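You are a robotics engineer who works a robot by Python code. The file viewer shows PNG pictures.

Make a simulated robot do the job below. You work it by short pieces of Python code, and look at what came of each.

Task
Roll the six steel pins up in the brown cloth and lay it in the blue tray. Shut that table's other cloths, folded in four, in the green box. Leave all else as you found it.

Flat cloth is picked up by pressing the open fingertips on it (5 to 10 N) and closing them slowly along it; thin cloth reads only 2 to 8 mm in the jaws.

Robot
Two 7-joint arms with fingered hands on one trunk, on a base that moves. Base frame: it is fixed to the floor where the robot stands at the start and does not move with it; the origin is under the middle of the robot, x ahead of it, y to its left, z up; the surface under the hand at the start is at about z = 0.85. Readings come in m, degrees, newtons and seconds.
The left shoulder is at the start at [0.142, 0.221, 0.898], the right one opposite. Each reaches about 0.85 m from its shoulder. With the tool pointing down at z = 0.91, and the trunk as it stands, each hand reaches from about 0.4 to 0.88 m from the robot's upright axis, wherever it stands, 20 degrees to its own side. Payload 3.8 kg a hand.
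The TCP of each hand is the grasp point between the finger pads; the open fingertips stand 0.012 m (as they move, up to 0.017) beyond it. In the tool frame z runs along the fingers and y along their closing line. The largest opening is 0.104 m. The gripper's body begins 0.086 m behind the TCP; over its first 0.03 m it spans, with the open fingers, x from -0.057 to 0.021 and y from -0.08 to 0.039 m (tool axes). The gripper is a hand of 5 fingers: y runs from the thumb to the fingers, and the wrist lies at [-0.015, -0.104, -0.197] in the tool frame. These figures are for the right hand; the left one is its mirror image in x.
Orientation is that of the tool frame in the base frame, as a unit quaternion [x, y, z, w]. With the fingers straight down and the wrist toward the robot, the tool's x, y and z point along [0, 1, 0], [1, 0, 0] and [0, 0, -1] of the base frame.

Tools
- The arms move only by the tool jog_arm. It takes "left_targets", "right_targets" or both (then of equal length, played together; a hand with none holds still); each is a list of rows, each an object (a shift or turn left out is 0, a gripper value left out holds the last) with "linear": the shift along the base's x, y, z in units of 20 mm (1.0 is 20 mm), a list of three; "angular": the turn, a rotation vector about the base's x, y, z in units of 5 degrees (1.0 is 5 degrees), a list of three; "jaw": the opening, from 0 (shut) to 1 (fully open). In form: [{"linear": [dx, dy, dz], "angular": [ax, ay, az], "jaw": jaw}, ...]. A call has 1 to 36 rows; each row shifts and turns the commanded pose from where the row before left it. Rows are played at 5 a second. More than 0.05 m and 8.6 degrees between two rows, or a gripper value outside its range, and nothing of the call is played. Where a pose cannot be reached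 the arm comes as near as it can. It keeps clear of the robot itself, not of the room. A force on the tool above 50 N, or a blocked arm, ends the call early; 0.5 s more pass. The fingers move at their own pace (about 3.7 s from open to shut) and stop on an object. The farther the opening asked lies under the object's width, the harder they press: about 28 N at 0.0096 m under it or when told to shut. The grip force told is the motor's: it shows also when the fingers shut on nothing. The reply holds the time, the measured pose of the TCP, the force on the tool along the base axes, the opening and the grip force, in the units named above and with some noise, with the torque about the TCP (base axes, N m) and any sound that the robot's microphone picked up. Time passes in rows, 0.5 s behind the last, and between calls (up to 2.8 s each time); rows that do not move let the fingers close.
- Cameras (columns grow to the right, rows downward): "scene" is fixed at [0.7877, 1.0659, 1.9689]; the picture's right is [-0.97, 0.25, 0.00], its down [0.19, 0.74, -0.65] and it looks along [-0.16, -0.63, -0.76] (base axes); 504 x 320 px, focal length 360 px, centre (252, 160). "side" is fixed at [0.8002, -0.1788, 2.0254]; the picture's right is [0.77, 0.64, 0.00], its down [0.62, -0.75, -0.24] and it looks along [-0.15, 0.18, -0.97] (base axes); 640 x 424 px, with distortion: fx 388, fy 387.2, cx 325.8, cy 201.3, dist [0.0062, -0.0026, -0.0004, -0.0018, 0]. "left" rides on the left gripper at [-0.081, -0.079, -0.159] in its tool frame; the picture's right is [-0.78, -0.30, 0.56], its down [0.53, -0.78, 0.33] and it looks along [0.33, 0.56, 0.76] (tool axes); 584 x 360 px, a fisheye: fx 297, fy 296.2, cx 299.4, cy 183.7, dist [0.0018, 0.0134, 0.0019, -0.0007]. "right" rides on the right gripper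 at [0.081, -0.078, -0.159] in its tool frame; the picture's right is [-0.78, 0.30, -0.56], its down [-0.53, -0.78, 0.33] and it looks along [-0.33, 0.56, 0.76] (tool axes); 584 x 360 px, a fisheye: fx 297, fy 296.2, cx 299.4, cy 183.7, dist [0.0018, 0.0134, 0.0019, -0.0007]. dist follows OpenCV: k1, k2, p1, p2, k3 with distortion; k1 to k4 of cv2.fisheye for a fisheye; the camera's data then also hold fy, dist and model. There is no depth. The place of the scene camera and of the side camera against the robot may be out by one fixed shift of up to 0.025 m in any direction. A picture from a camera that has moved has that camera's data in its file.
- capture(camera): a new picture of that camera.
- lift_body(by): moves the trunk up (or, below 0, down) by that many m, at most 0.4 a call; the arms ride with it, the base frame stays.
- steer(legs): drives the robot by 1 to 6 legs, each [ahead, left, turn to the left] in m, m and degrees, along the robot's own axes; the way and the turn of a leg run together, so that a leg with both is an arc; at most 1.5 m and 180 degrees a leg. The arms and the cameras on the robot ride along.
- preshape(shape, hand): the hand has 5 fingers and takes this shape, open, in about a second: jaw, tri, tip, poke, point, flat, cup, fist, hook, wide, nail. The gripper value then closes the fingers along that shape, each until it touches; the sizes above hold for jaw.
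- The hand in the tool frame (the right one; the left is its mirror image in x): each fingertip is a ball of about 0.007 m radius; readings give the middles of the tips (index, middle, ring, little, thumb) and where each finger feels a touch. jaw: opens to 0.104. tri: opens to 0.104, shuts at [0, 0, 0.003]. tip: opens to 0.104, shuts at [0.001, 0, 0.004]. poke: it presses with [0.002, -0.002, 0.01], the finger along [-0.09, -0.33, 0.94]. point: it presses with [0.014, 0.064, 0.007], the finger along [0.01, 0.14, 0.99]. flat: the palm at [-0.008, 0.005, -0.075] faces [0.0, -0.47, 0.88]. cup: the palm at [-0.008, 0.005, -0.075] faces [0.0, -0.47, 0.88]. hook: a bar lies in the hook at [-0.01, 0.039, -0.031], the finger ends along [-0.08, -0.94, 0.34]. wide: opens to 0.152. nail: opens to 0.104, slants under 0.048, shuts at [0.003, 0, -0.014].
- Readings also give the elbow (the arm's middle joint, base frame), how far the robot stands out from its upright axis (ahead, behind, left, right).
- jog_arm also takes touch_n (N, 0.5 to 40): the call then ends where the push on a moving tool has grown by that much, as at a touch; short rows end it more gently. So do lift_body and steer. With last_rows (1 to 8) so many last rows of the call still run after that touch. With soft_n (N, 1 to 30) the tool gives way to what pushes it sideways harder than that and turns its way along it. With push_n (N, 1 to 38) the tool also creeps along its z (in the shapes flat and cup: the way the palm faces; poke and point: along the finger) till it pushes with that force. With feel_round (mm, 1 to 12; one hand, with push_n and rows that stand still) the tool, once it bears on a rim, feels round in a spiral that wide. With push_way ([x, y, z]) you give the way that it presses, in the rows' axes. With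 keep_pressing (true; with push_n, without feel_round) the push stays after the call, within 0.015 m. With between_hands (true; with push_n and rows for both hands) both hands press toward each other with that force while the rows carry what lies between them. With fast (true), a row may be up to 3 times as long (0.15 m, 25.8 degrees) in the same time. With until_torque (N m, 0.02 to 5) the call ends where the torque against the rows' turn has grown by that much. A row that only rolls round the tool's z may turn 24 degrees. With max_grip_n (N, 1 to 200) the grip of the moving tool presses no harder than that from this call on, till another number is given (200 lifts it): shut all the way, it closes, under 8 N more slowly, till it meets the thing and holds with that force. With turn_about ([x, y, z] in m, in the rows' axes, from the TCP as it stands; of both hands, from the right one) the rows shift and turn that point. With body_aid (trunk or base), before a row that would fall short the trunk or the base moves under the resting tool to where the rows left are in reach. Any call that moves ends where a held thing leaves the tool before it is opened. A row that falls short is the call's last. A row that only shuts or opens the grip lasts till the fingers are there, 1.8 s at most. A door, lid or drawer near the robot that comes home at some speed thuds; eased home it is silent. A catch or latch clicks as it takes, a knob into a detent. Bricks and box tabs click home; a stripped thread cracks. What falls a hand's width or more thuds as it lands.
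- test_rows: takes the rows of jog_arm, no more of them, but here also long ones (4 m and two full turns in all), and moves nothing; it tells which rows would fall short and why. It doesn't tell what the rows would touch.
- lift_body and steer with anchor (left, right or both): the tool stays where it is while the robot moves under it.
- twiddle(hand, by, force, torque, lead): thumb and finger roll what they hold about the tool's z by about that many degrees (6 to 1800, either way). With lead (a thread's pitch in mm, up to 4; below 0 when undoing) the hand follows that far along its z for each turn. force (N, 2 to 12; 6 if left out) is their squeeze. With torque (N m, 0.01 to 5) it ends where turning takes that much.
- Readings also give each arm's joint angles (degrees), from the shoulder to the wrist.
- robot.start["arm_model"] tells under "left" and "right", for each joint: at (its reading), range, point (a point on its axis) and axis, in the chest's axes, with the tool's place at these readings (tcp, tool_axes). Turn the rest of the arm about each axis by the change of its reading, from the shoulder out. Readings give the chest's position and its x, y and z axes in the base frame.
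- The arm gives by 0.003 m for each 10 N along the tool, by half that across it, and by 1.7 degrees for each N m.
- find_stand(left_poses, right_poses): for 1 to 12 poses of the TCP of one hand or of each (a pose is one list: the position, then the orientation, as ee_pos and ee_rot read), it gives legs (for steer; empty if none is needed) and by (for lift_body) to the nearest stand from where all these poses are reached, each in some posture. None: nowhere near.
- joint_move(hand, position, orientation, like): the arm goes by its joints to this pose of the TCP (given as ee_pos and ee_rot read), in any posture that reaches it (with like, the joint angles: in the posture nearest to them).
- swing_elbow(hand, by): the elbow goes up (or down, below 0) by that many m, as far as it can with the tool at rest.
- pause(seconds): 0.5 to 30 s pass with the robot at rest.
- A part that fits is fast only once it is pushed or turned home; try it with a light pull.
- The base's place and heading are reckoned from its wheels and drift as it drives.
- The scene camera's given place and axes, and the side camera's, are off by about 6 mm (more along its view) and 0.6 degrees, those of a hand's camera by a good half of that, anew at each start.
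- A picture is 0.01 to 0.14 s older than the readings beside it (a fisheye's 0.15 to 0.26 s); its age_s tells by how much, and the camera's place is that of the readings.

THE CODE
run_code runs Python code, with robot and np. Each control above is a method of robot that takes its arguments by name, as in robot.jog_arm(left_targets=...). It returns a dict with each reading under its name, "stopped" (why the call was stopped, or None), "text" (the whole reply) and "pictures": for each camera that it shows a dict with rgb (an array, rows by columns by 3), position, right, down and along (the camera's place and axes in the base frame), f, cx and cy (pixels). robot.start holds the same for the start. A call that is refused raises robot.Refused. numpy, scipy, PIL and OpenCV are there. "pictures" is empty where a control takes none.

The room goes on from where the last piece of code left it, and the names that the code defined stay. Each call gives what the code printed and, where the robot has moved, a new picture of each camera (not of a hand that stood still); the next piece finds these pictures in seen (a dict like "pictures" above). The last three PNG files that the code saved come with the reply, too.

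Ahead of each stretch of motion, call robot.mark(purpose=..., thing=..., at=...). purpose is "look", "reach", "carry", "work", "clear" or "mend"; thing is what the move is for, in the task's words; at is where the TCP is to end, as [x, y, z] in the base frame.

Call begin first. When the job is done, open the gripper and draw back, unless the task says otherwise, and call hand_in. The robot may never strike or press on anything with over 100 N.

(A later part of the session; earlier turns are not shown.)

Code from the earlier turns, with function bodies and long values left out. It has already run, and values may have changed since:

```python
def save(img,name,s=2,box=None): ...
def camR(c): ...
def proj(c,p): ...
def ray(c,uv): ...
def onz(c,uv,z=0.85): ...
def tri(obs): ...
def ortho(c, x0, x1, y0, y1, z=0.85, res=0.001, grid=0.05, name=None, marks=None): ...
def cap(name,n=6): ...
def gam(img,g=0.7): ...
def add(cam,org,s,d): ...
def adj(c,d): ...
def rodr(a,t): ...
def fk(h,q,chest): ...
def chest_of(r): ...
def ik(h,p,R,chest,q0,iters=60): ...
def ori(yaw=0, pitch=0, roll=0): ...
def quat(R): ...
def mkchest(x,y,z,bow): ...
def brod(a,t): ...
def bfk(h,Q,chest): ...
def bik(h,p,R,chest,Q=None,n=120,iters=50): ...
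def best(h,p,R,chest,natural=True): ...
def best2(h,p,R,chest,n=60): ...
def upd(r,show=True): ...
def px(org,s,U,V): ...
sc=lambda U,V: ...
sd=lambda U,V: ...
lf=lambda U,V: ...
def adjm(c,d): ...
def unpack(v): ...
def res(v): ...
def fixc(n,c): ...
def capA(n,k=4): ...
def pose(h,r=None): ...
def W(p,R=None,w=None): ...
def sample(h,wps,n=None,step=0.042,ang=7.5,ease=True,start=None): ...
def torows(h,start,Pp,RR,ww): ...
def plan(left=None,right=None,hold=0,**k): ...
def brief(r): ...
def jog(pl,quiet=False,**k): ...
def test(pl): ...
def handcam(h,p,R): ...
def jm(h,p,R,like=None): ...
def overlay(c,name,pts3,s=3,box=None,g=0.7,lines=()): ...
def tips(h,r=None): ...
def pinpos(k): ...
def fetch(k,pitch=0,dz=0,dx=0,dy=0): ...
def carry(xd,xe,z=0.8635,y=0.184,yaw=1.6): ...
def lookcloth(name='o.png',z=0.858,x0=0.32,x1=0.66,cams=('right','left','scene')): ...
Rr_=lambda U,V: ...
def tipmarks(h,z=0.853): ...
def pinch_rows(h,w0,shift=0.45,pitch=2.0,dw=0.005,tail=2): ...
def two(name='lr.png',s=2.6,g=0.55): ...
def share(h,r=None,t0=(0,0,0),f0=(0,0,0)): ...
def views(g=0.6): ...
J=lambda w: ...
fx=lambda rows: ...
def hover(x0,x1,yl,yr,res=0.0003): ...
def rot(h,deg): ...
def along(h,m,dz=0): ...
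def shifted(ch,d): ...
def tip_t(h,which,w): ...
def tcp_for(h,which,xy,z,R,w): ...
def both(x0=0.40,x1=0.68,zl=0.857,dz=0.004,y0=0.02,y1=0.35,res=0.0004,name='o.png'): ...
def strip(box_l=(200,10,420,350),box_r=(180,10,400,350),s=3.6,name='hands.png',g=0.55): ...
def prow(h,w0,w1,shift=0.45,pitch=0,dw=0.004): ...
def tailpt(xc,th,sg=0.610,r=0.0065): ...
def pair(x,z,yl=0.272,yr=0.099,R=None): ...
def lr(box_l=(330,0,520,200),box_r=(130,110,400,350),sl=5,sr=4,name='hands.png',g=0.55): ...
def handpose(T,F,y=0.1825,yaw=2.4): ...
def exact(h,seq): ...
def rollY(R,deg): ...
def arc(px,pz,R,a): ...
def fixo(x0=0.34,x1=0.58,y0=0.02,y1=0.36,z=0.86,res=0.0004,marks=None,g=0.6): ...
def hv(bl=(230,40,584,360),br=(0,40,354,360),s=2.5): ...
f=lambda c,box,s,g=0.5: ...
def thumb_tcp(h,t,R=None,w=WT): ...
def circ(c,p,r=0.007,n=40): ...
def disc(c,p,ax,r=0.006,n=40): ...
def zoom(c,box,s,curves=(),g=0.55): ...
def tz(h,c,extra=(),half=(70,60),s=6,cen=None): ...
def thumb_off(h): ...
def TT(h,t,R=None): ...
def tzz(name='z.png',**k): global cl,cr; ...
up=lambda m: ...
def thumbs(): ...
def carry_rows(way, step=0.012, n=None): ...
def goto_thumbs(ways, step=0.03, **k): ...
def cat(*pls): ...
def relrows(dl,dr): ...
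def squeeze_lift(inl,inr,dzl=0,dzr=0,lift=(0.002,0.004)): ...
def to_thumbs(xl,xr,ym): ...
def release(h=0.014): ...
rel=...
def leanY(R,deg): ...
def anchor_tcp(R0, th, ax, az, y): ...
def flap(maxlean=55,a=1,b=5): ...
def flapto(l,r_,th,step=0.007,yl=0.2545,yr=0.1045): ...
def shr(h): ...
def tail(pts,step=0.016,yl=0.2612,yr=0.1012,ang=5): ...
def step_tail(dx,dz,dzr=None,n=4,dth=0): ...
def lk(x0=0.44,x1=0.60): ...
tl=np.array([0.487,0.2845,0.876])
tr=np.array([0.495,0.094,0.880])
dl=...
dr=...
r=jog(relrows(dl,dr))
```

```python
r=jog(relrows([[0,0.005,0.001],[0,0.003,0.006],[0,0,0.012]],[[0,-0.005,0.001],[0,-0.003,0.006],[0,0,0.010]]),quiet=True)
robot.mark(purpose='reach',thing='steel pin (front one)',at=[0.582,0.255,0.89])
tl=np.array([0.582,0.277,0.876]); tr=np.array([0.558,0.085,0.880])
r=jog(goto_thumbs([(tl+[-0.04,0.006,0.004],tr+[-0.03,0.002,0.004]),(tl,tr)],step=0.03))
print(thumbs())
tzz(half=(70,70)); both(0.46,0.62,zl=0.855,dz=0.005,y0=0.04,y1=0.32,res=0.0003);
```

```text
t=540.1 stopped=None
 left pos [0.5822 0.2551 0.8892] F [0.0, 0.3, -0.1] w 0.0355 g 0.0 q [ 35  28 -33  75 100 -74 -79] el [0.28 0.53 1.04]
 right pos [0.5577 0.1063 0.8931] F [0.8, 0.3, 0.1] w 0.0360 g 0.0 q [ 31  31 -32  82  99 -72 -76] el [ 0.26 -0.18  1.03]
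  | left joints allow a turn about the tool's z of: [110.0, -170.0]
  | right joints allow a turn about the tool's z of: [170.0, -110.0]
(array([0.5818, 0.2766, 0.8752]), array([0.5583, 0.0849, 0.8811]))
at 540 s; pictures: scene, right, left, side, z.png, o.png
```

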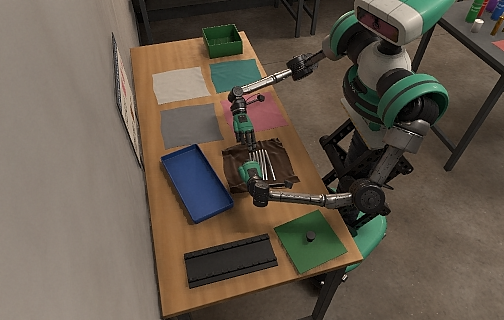

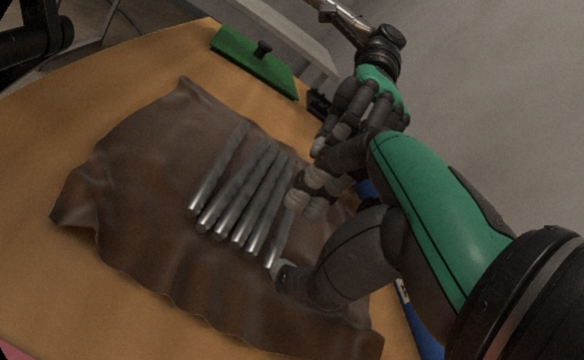

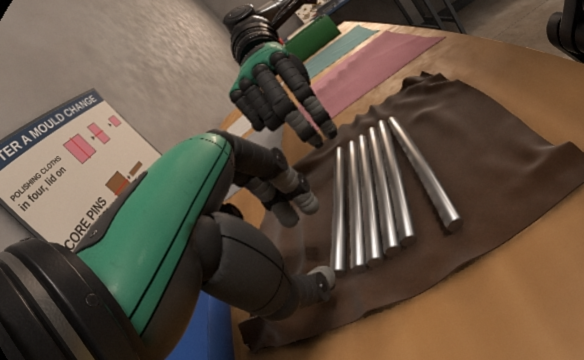

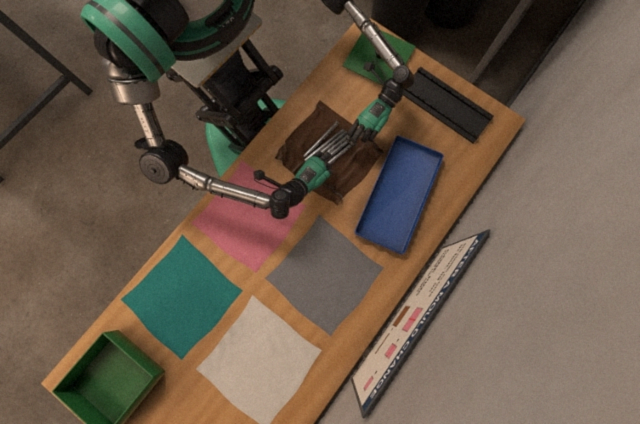

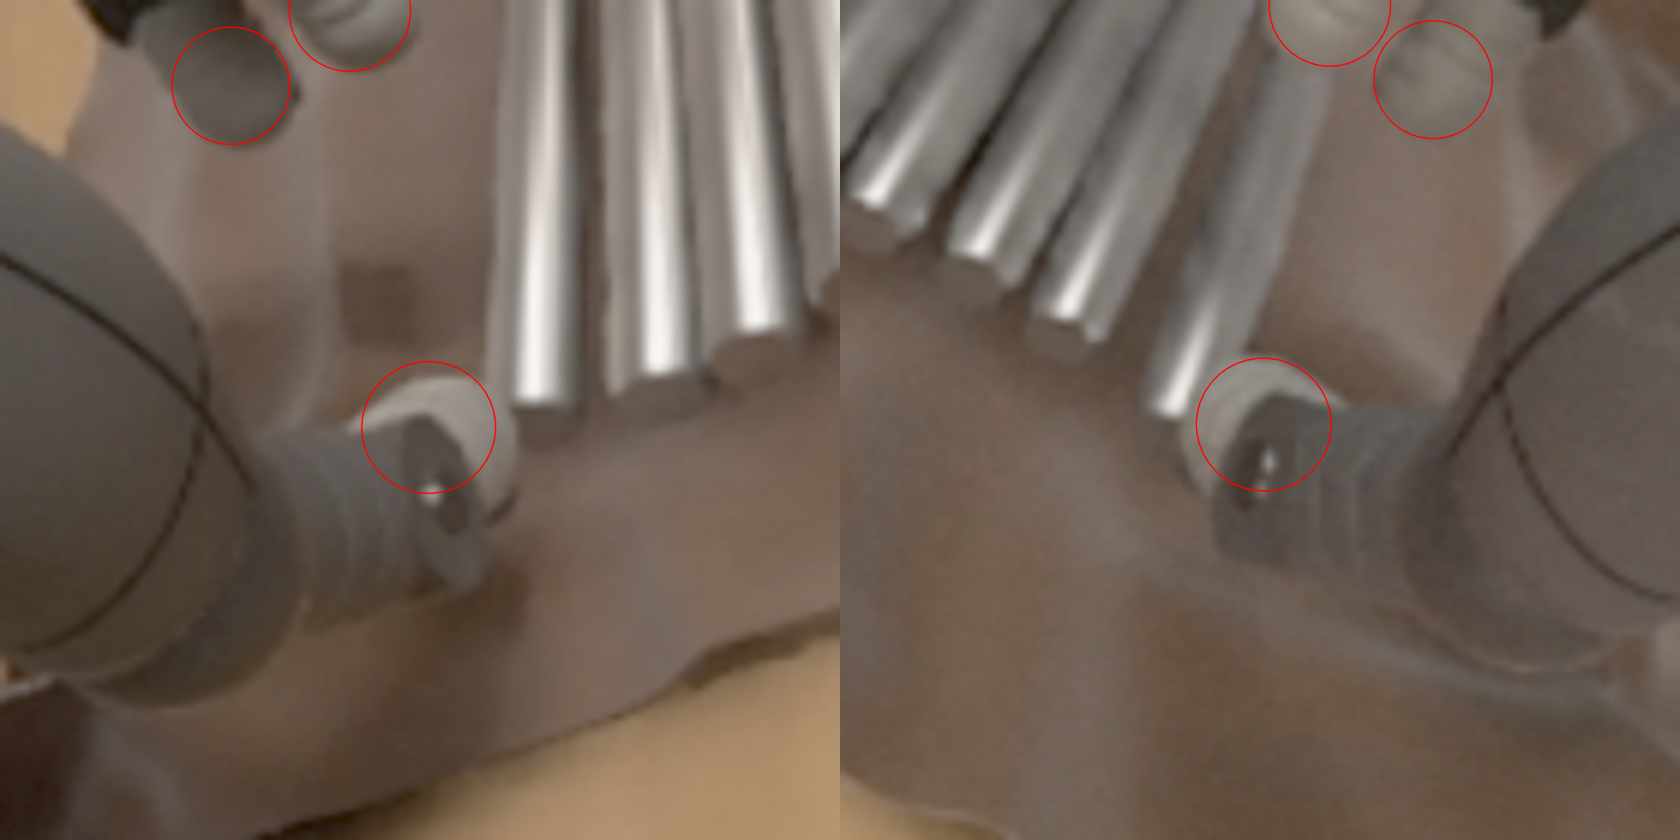

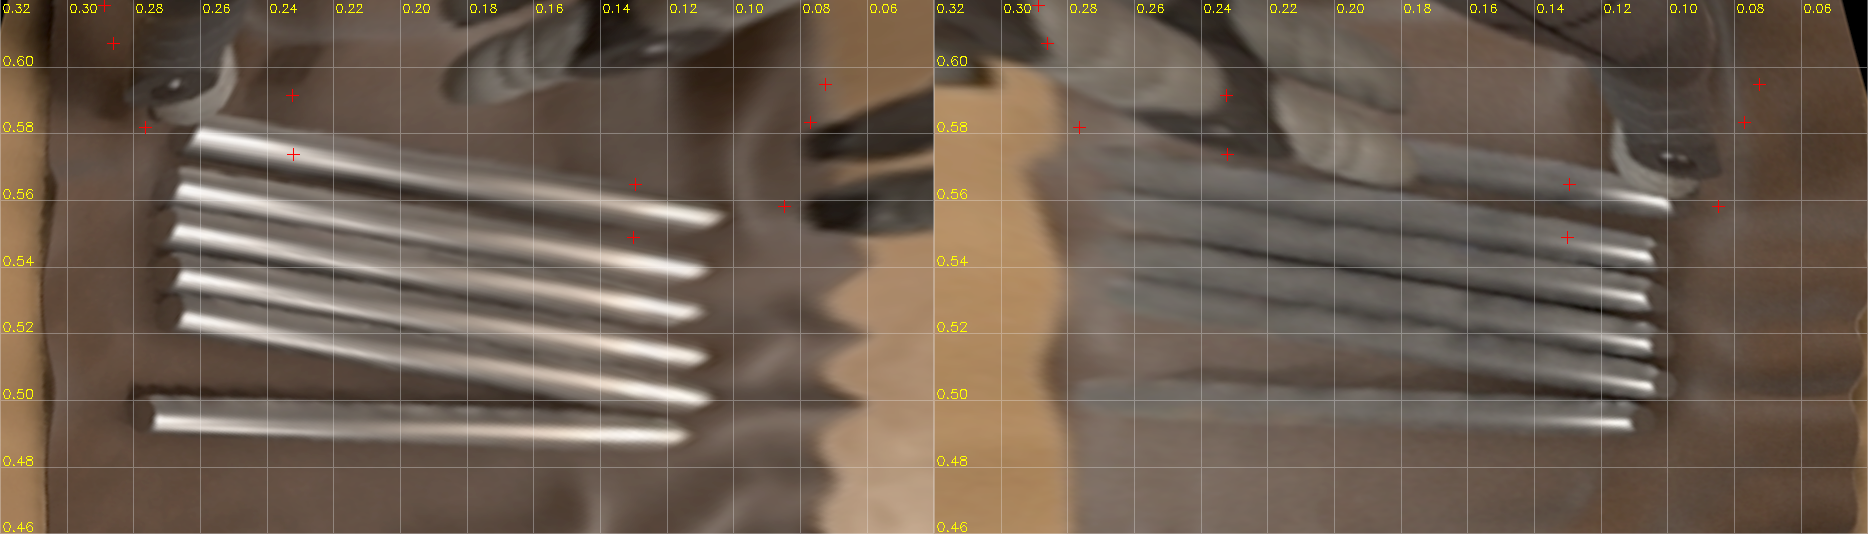

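```python
import inspect
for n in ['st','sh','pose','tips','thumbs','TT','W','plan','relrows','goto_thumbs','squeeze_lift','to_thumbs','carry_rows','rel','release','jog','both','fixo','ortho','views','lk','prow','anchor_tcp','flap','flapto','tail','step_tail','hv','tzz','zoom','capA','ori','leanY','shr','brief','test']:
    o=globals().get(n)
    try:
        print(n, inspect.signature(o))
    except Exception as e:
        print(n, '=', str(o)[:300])
print(thumbs())
```

```text
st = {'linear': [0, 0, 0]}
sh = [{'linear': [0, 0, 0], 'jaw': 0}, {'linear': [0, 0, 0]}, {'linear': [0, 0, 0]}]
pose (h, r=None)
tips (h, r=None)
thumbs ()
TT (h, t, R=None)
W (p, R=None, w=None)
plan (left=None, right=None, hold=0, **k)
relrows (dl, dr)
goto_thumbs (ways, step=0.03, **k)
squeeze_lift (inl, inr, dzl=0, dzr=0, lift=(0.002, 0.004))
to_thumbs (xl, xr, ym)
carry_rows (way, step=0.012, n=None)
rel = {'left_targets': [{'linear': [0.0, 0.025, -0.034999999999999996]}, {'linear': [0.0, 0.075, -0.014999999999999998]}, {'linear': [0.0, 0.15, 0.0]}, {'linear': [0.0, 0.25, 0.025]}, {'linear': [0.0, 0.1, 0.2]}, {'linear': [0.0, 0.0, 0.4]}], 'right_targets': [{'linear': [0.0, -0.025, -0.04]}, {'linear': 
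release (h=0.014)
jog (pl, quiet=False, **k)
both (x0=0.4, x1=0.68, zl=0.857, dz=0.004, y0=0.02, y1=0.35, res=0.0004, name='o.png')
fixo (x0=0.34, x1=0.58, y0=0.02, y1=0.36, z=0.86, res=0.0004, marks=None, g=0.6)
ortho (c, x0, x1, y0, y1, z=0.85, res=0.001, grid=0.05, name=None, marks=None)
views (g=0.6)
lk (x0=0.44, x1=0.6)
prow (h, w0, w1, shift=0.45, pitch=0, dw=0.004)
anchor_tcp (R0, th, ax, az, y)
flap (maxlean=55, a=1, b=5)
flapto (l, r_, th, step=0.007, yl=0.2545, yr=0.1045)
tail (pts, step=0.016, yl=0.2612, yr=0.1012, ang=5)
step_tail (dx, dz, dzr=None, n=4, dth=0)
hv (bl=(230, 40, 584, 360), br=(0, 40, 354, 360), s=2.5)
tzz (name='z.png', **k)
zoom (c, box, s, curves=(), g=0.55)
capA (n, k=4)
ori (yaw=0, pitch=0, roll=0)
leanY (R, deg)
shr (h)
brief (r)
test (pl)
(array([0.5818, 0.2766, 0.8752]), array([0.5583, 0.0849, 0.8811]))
at 540 s; pictures: none, as the robot has not moved
```

```python
both(0.40,0.70,zl=0.856)
views()
```

```text
at 540 s; pictures: o.png, fix.png, hands.png
```

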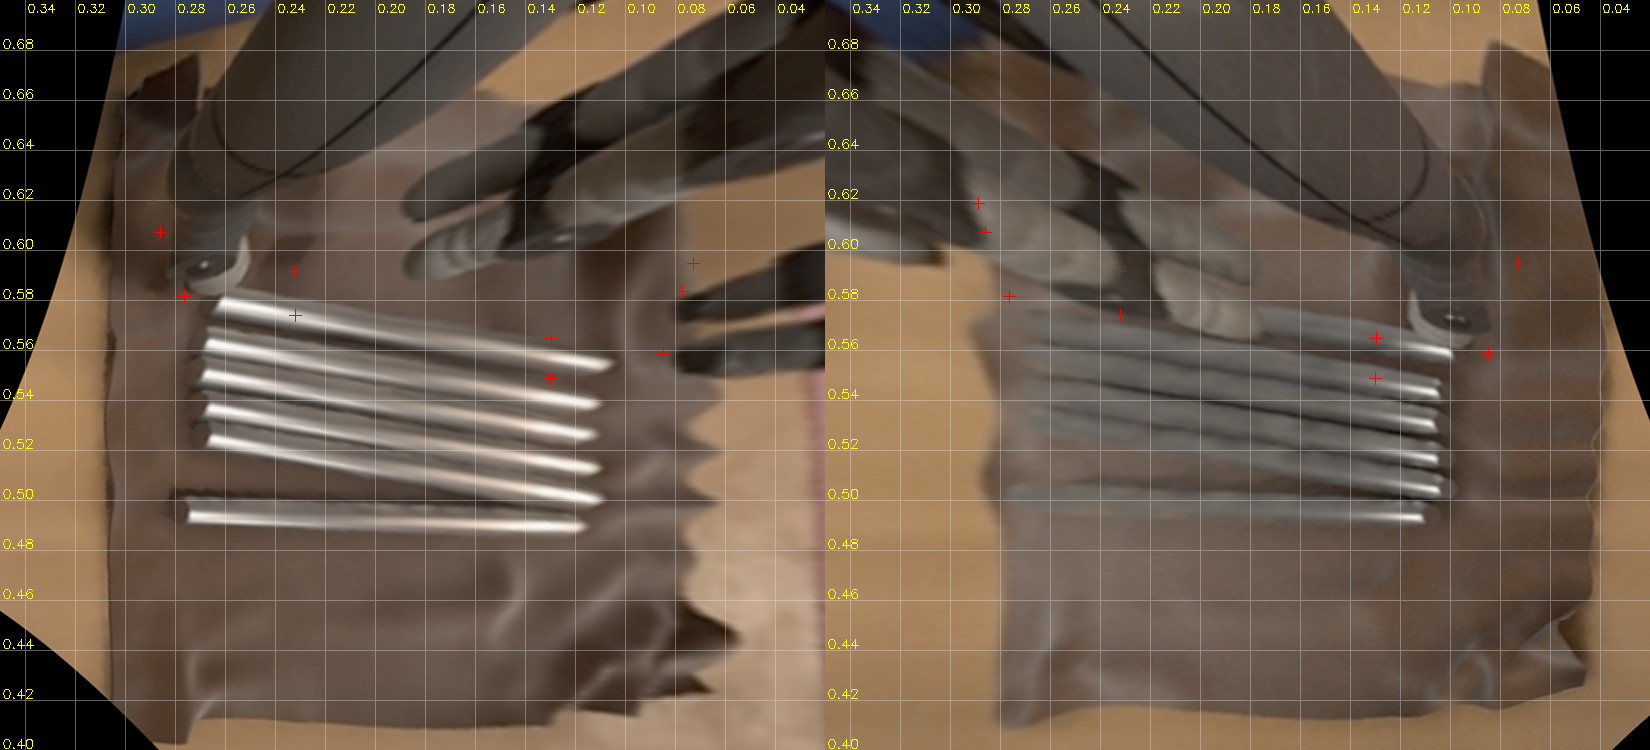

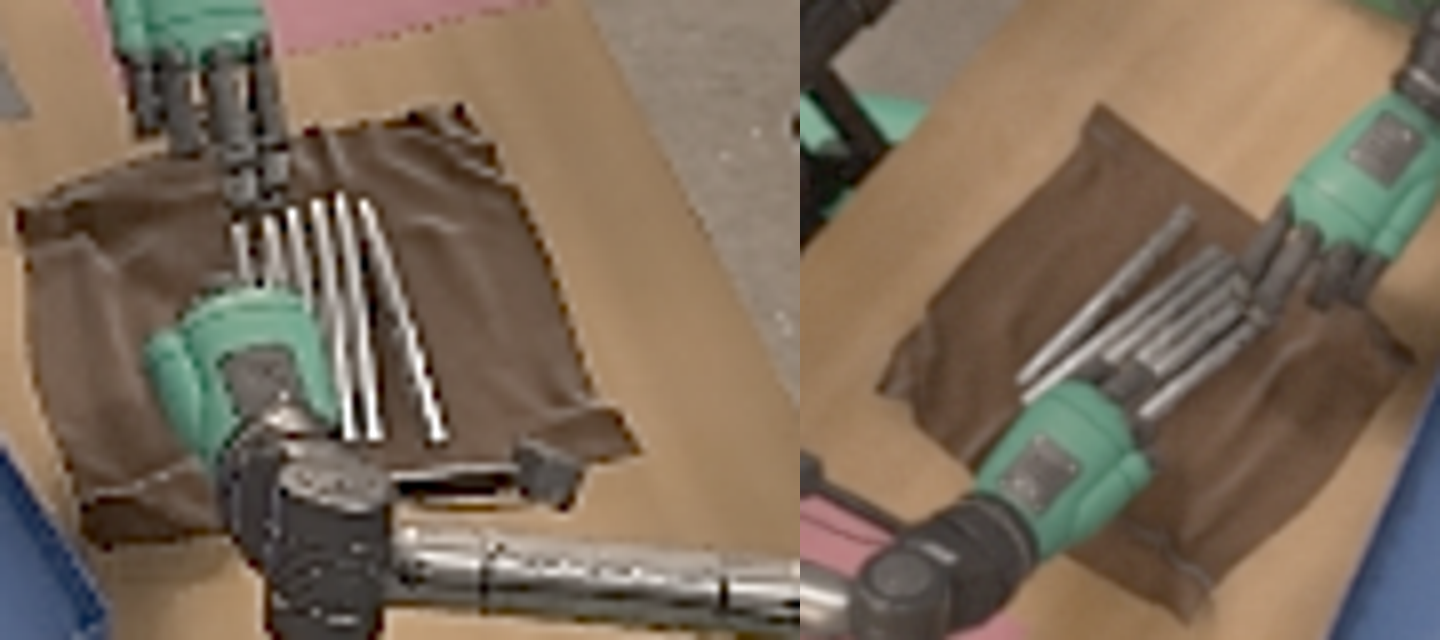

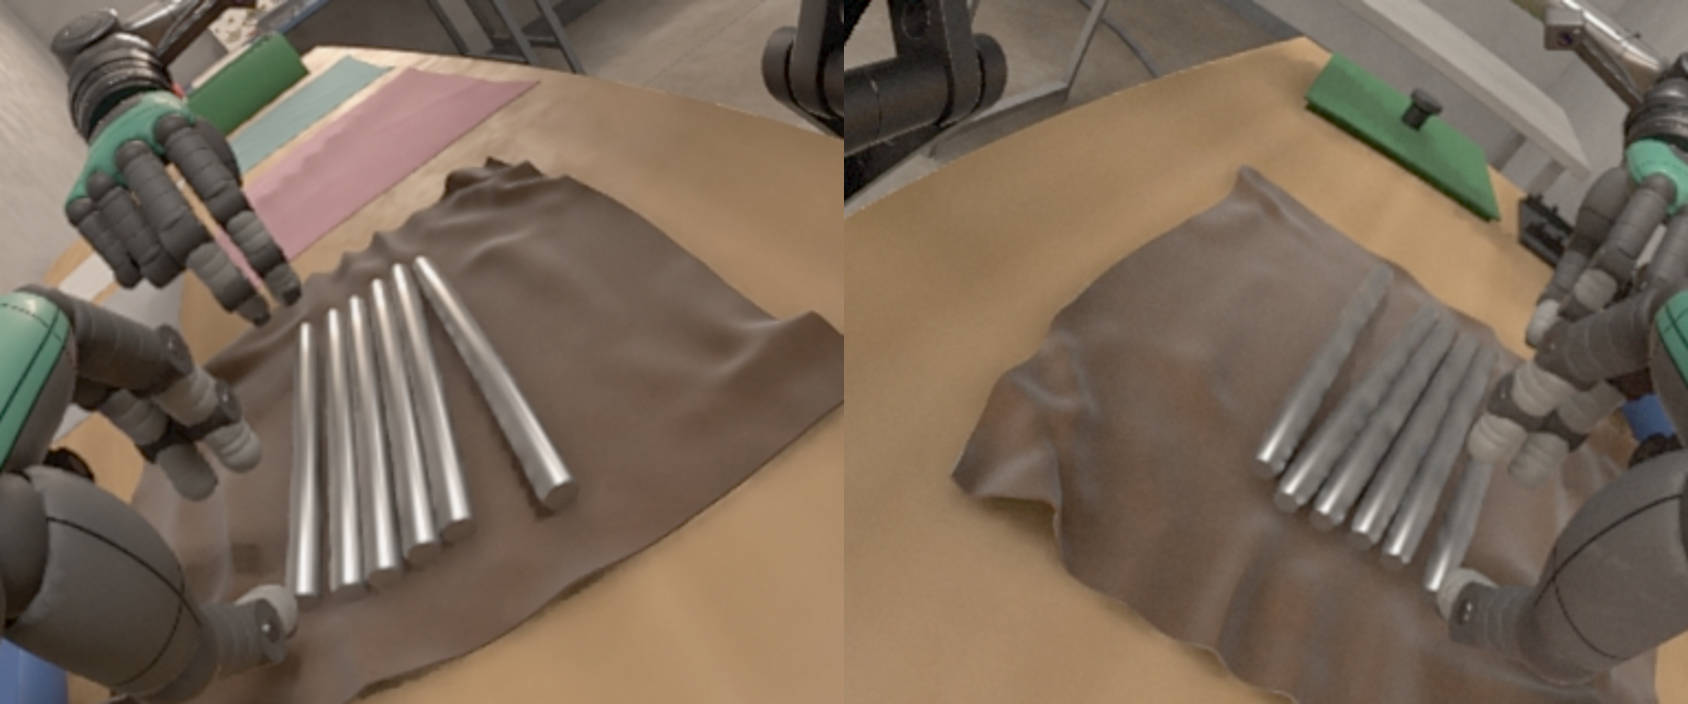

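```python
import dis, io
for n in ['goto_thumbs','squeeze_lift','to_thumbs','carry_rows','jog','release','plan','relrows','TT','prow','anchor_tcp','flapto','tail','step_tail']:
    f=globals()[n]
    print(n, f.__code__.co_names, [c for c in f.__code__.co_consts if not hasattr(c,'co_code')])
print(squeeze_lift(0.006,0.005,0,0,lift=(0.002,0.004,0.005)))
print(rel)
```

```text
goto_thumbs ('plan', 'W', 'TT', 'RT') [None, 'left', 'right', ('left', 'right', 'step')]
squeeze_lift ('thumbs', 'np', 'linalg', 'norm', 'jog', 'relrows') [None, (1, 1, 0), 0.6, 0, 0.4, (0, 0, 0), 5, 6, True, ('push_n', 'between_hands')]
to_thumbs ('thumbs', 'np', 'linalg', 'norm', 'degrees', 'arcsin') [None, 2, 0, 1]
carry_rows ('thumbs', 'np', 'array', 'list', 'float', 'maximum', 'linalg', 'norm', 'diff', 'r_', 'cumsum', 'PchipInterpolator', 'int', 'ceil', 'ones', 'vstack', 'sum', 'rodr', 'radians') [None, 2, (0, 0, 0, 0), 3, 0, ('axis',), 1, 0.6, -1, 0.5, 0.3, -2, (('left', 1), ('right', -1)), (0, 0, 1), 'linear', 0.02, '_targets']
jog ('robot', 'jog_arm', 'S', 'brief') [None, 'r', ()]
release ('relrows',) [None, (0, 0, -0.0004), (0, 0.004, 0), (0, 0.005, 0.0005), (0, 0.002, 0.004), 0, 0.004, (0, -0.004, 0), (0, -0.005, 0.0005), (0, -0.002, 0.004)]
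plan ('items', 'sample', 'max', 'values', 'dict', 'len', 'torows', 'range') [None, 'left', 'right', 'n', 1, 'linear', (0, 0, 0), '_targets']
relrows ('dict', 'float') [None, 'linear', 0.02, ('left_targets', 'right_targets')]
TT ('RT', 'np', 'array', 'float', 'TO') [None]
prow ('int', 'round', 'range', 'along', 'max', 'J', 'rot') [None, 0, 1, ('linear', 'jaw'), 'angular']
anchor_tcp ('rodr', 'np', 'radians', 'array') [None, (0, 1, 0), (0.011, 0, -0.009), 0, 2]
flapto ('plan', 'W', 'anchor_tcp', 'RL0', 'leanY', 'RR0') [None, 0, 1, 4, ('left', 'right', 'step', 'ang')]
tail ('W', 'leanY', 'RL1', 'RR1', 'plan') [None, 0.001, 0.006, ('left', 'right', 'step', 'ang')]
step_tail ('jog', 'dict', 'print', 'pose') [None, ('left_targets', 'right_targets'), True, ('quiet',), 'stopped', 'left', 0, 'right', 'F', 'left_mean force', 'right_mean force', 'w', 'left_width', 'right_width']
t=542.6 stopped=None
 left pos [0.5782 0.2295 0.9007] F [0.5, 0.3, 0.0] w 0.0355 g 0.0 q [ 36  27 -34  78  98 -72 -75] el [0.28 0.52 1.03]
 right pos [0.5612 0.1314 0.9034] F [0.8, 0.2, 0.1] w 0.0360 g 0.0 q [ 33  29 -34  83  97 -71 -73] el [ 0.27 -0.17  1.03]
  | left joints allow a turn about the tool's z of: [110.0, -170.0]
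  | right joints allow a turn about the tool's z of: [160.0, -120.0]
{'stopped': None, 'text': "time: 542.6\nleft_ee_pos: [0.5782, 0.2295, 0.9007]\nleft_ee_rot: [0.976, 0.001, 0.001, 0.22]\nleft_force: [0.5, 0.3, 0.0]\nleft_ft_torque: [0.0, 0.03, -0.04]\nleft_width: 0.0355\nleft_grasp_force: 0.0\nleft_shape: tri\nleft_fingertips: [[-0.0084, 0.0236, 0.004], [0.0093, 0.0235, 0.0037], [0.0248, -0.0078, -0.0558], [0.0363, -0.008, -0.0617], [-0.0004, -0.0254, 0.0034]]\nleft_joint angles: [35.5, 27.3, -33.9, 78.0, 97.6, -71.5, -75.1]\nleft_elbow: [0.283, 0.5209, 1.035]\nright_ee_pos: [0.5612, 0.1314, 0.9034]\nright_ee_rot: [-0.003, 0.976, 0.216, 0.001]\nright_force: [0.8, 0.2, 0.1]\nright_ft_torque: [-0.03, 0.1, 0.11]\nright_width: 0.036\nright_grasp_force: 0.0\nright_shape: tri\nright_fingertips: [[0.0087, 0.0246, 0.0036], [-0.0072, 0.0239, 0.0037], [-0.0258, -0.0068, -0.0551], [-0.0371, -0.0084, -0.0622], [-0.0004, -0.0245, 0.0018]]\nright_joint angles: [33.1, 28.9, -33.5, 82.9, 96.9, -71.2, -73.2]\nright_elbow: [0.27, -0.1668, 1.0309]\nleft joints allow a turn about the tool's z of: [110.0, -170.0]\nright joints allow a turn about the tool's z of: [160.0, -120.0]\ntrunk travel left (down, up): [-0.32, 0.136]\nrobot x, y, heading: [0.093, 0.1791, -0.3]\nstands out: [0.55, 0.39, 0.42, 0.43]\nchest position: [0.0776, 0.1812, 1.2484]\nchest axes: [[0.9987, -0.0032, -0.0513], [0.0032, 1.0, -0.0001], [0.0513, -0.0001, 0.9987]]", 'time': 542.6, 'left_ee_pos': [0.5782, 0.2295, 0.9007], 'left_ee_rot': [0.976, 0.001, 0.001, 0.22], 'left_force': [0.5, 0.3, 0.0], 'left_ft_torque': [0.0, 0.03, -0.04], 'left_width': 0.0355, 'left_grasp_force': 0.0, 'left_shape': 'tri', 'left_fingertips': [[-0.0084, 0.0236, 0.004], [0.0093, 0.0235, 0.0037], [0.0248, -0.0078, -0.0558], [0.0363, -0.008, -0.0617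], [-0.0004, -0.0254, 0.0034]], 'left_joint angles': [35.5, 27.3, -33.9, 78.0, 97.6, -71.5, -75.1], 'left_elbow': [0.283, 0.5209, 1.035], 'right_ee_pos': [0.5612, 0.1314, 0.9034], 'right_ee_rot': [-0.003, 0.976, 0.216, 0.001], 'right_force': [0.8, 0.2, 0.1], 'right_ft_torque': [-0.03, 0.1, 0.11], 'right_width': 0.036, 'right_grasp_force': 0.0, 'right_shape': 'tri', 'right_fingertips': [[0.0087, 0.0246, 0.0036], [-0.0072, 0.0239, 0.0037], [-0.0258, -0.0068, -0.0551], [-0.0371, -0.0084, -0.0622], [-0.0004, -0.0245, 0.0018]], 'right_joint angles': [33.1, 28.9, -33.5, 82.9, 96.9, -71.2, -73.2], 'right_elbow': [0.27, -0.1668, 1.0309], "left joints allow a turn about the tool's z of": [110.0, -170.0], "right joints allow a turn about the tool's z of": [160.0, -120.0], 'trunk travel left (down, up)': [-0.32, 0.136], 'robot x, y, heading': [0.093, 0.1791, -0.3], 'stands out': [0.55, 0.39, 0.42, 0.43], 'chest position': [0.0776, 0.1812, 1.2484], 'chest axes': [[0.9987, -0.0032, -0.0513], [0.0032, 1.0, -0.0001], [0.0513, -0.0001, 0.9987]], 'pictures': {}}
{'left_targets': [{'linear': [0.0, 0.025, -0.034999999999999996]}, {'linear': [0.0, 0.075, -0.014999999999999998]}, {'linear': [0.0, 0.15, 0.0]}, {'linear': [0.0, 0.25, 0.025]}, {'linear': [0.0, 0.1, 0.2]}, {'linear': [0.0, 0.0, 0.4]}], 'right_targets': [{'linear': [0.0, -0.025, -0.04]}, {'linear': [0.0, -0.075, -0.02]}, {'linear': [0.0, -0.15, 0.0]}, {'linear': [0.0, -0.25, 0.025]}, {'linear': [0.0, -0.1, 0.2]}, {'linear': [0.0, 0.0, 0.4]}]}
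at 543 s; pictures: scene, right, left, side
```

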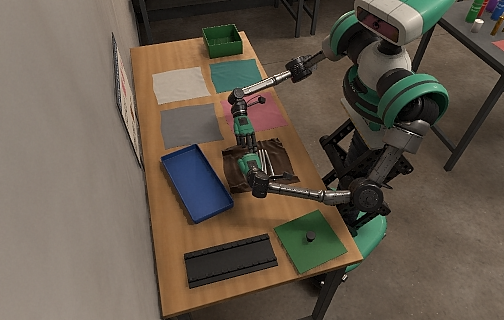

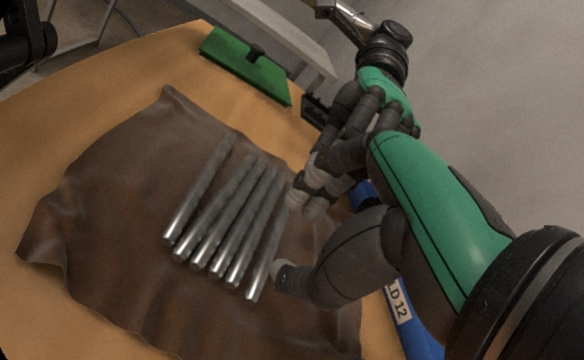

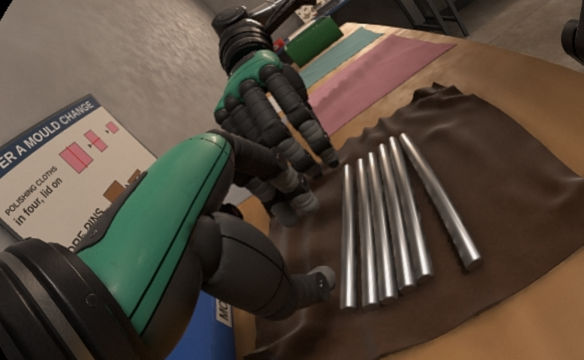

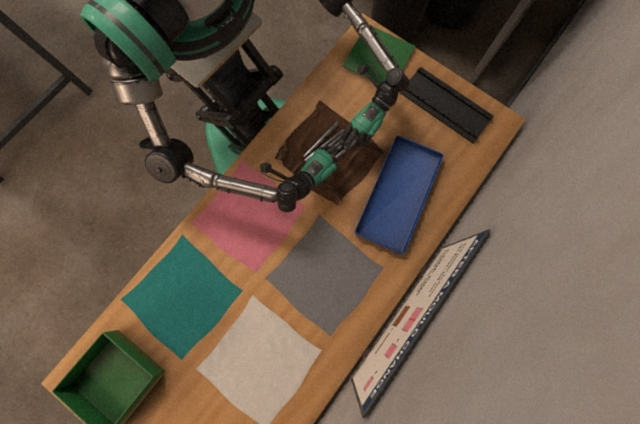

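```python
print(thumbs())
both(0.48,0.62,zl=0.856,res=0.0003,y0=0.06,y1=0.31)
```

```text
(array([0.5778, 0.251 , 0.8867]), array([0.5618, 0.11  , 0.8914]))
at 543 s; pictures: o.png
```

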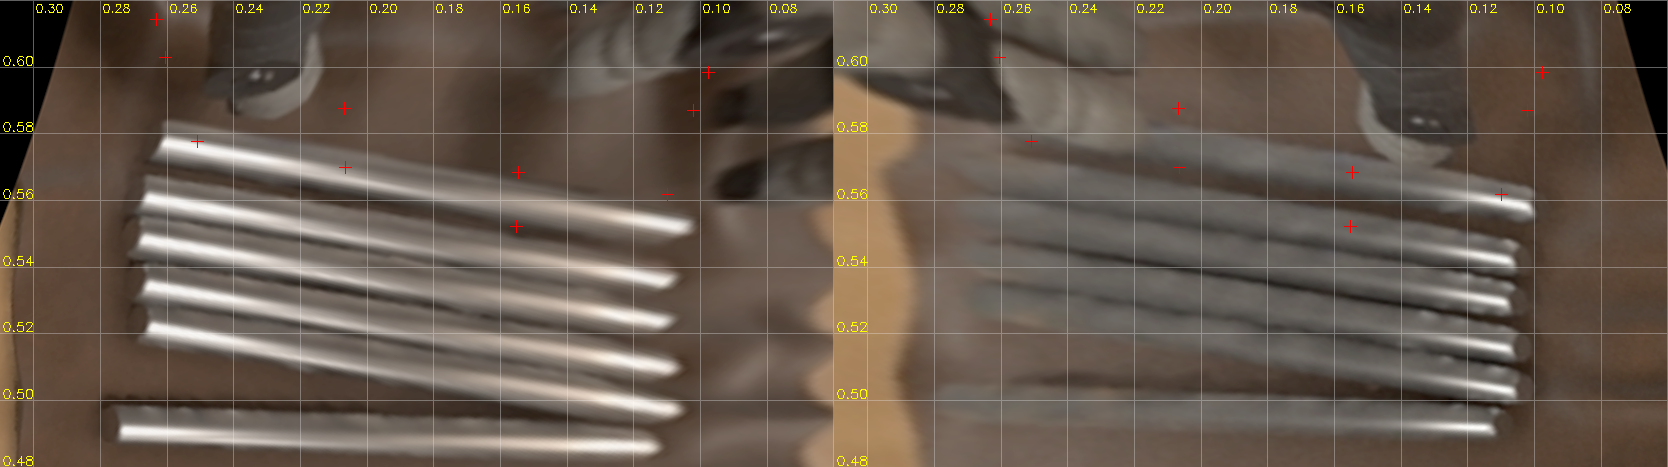

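```python
robot.mark(purpose='mend', thing='steel pin (front of the skewed row)', at=[0.579,0.252,0.871])
pl=goto_thumbs([((0.5795,0.272,0.879),(0.5585,0.091,0.885)),((0.5797,0.2752,0.866),(0.558,0.0878,0.872)),((0.5797,0.2745,0.8562),(0.558,0.0885,0.8628))],step=0.008)
print(type(pl), len(pl['left_targets']))
r=jog(pl,touch_n=2.5)
print(thumbs())
hv()
```

```text
<class 'dict'> 8
t=545.1 stopped=None
 left pos [0.5797 0.2528 0.8704] F [-0.1, -0.1, 0.2] w 0.0355 g 0.1 q [ 34  27 -33  73  98 -73 -81] el [0.28 0.52 1.03]
 right pos [0.557  0.1094 0.8757] F [0.9, -0.2, 2.5] w 0.0354 g 0.1 q [ 30  30 -32  80  98 -72 -78] el [ 0.26 -0.17  1.03]
  | left joints allow a turn about the tool's z of: [100.0, -180.0]
  | right joints allow a turn about the tool's z of: [170.0, -110.0]
(array([0.5792, 0.2744, 0.8567]), array([0.5572, 0.0876, 0.8617]))
at 545 s; pictures: scene, right, left, side, hands.png
```

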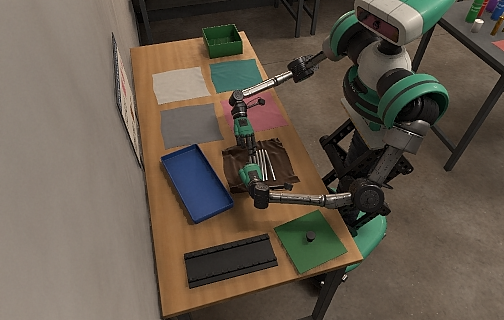

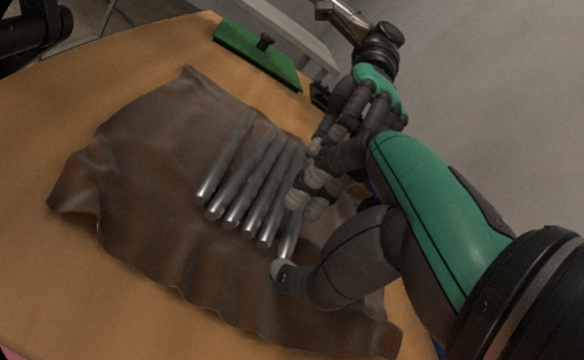

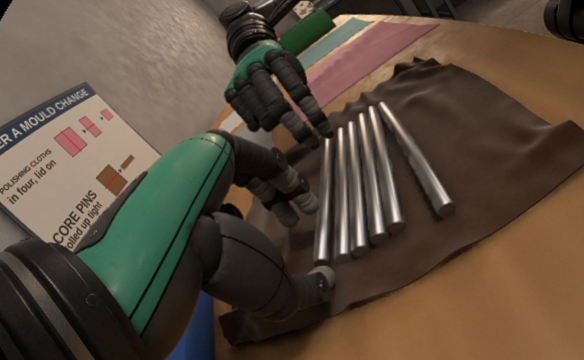

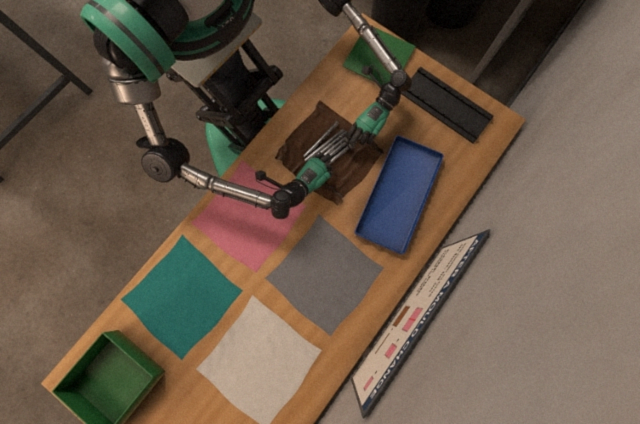

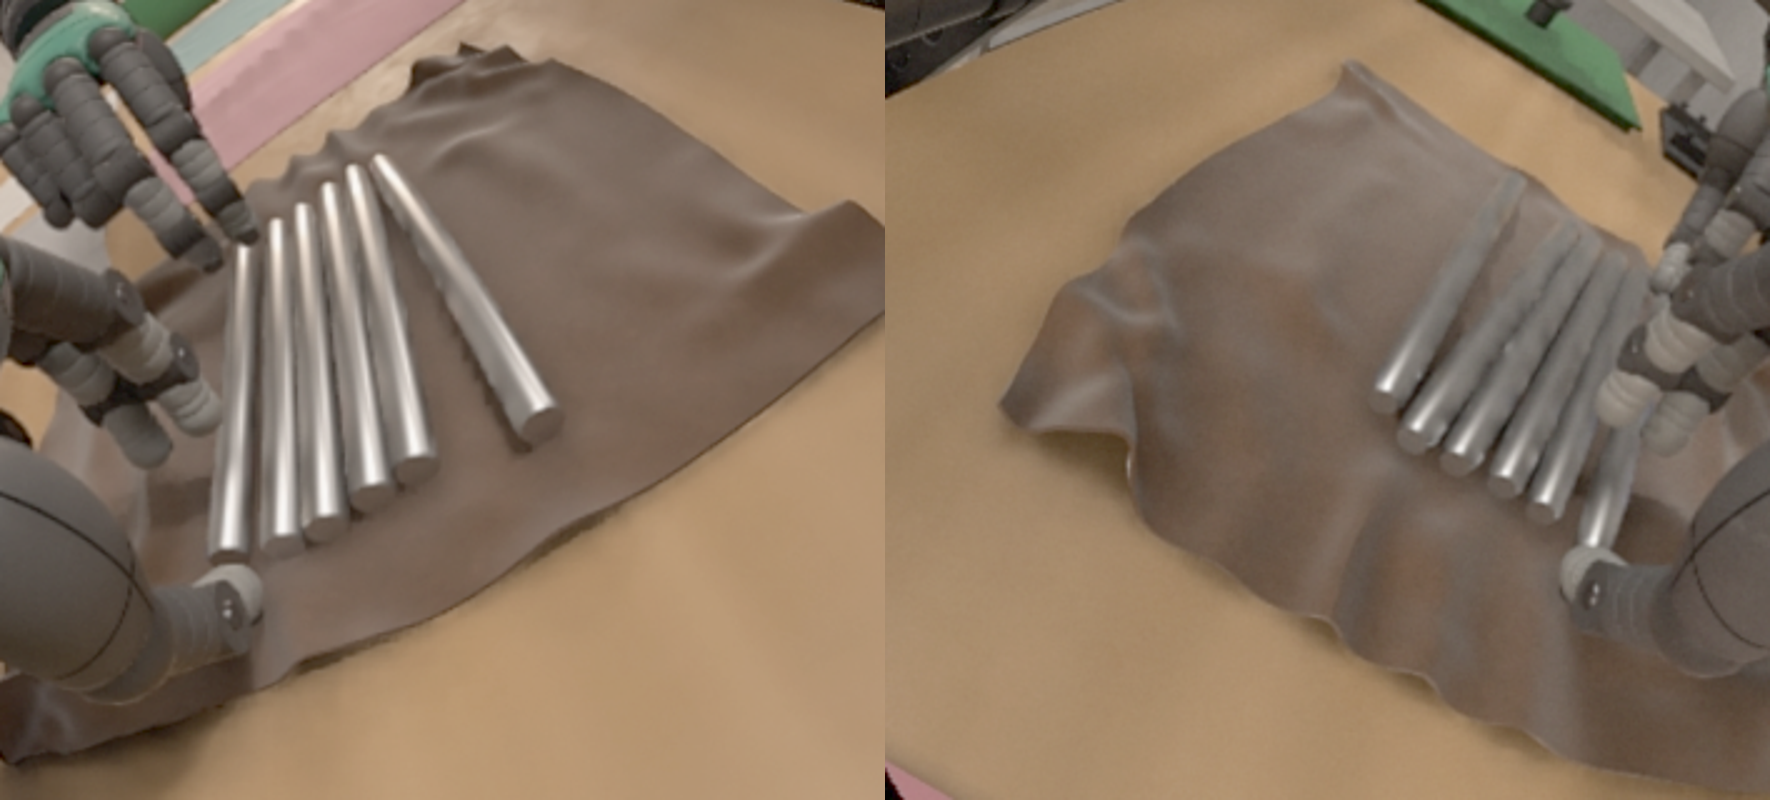

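```python
r=squeeze_lift(0.007,0.004,-0.0002,0.0018,lift=(0.001,0.001))
print(thumbs(), r.get('left_touch'), r.get('right_touch'))
hv()
```

```text
t=547.5 stopped=None
 left pos [0.578  0.2431 0.8713] F [1.3, 7.1, -0.4] w 0.0360 g 0.0 q [ 34  27 -34  74  97 -72 -80] el [0.28 0.52 1.03]
 right pos [0.559  0.1163 0.8781] F [-0.2, -6.9, -0.5] w 0.0348 g 0.1 q [ 31  29 -33  80  97 -71 -77] el [ 0.26 -0.17  1.03]
  | left_touch: [-, -, -, -, [-0.0009, -0.0231, 0.0052]]
  | right_touch: [-, -, -, -, [-0.0007, -0.0226, 0.0061]]
  | left joints allow a turn about the tool's z of: [110.0, -180.0]
  | right joints allow a turn about the tool's z of: [170.0, -110.0]
(array([0.5775, 0.2668, 0.8572]), array([0.559 , 0.0928, 0.8631])) [None, None, None, None, [-0.0009, -0.0231, 0.0052]] [None, None, None, None, [-0.0007, -0.0226, 0.0061]]
at 547 s; pictures: scene, right, left, side, hands.png
```

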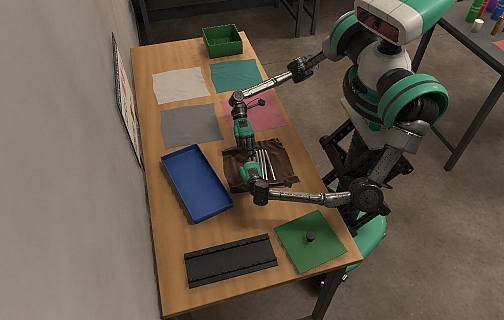

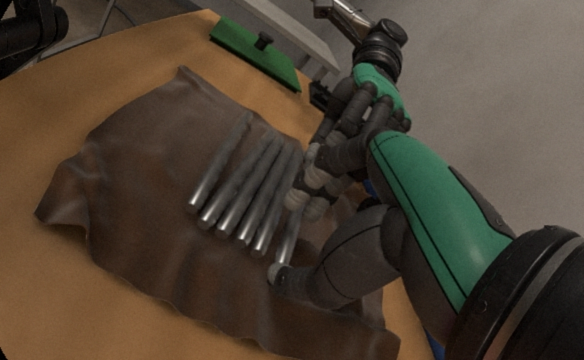

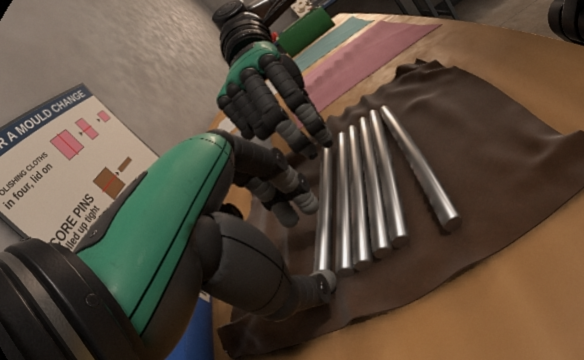

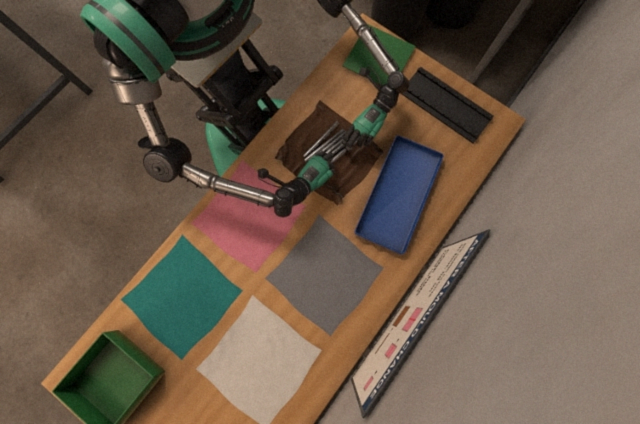

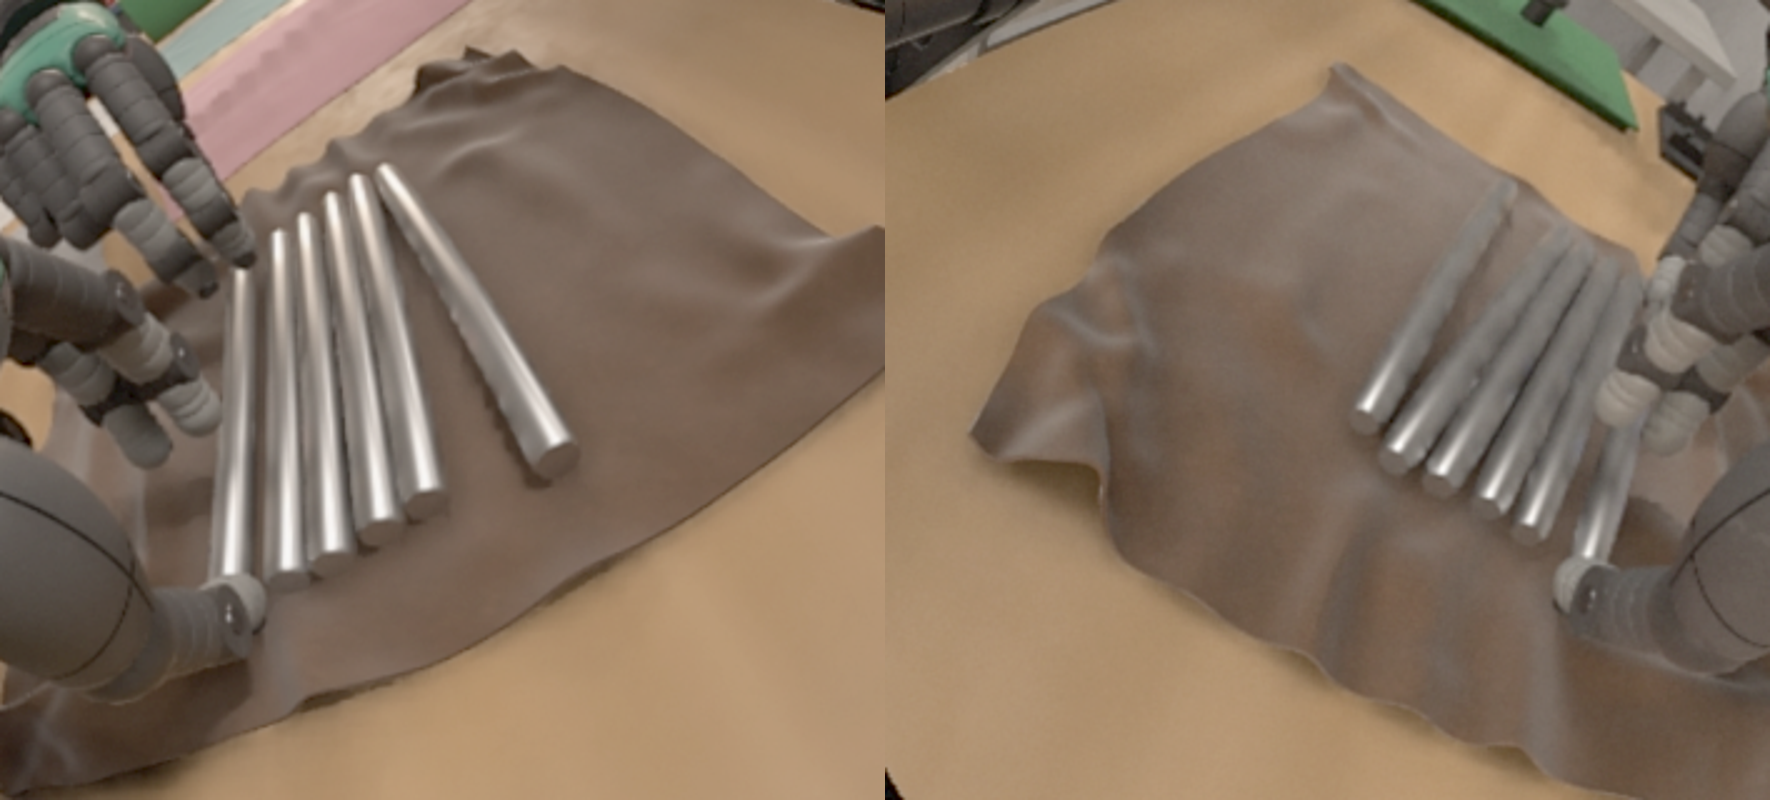

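```python
dx,dy,da=to_thumbs(0.5518,0.5568,0.186)
print(dx,dy,da)
pl=carry_rows([((0,0.0045,0.0003),0),((dx,dy,0.0003),da)],step=0.003)
for a,b in zip(pl['left_targets'],pl['right_targets']): print(np.round(np.array(a['linear'])*20,1),np.round(np.array(b['linear'])*20,1))
```

```text
-0.01391737474526189 0.006203059149737011 7.7177439749241685
[0.  1.6 0.1] [0.  1.6 0.1]
[0.  2.6 0.2] [0.  2.6 0.2]
[-0.5  0.8  0. ] [-0.   0.7  0. ]
[-2.3  0.6  0. ] [-0.2  0.4  0. ]
[-4.   0.5  0. ] [-0.3  0.2  0. ]
[-5.4  0.4  0. ] [-0.5  0.1  0. ]
[-6.7  0.2  0. ] [-0.6  0.1  0. ]
[-4.5  0.   0. ] [-0.4  0.   0. ]
[-2.4 -0.   0. ] [-0.2  0.   0. ]
at 547 s; pictures: none, as the robot has not moved
```

```python
robot.mark(purpose='mend', thing='steel pins (square the row)', at=[0.552,0.249,0.871])
pl=carry_rows([((0,0.0045,0.0003),0),((dx,dy,0.0003),da)],step=0.0018)
r=jog(pl,push_n=5.5,between_hands=True)
print(thumbs())
hv()
both(0.46,0.60,zl=0.856,res=0.0003,y0=0.06,y1=0.31)
```

```text
t=550.6 stopped=None
 left pos [0.5528 0.2527 0.8721] F [0.3, 5.8, -0.4] w 0.0340 g 0.0 q [ 29  30 -32  81  98 -71 -78] el [0.26 0.54 1.02]
 right pos [0.5565 0.1194 0.8793] F [0.9, -5.5, -0.6] w 0.0349 g 0.1 q [ 31  29 -33  81  97 -71 -76] el [ 0.26 -0.17  1.03]
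  | left_touch: [-, -, -, -, [-0.0008, -0.0189, 0.005]]
  | right_touch: [-, -, -, -, [0.0004, -0.0187, 0.0046]]
  | left joints allow a turn about the tool's z of: [110.0, -170.0]
  | right joints allow a turn about the tool's z of: [170.0, -110.0]
(array([0.5516, 0.2745, 0.8586]), array([0.5561, 0.0979, 0.866 ]))
at 551 s; pictures: scene, right, left, side, hands.png, o.png
```

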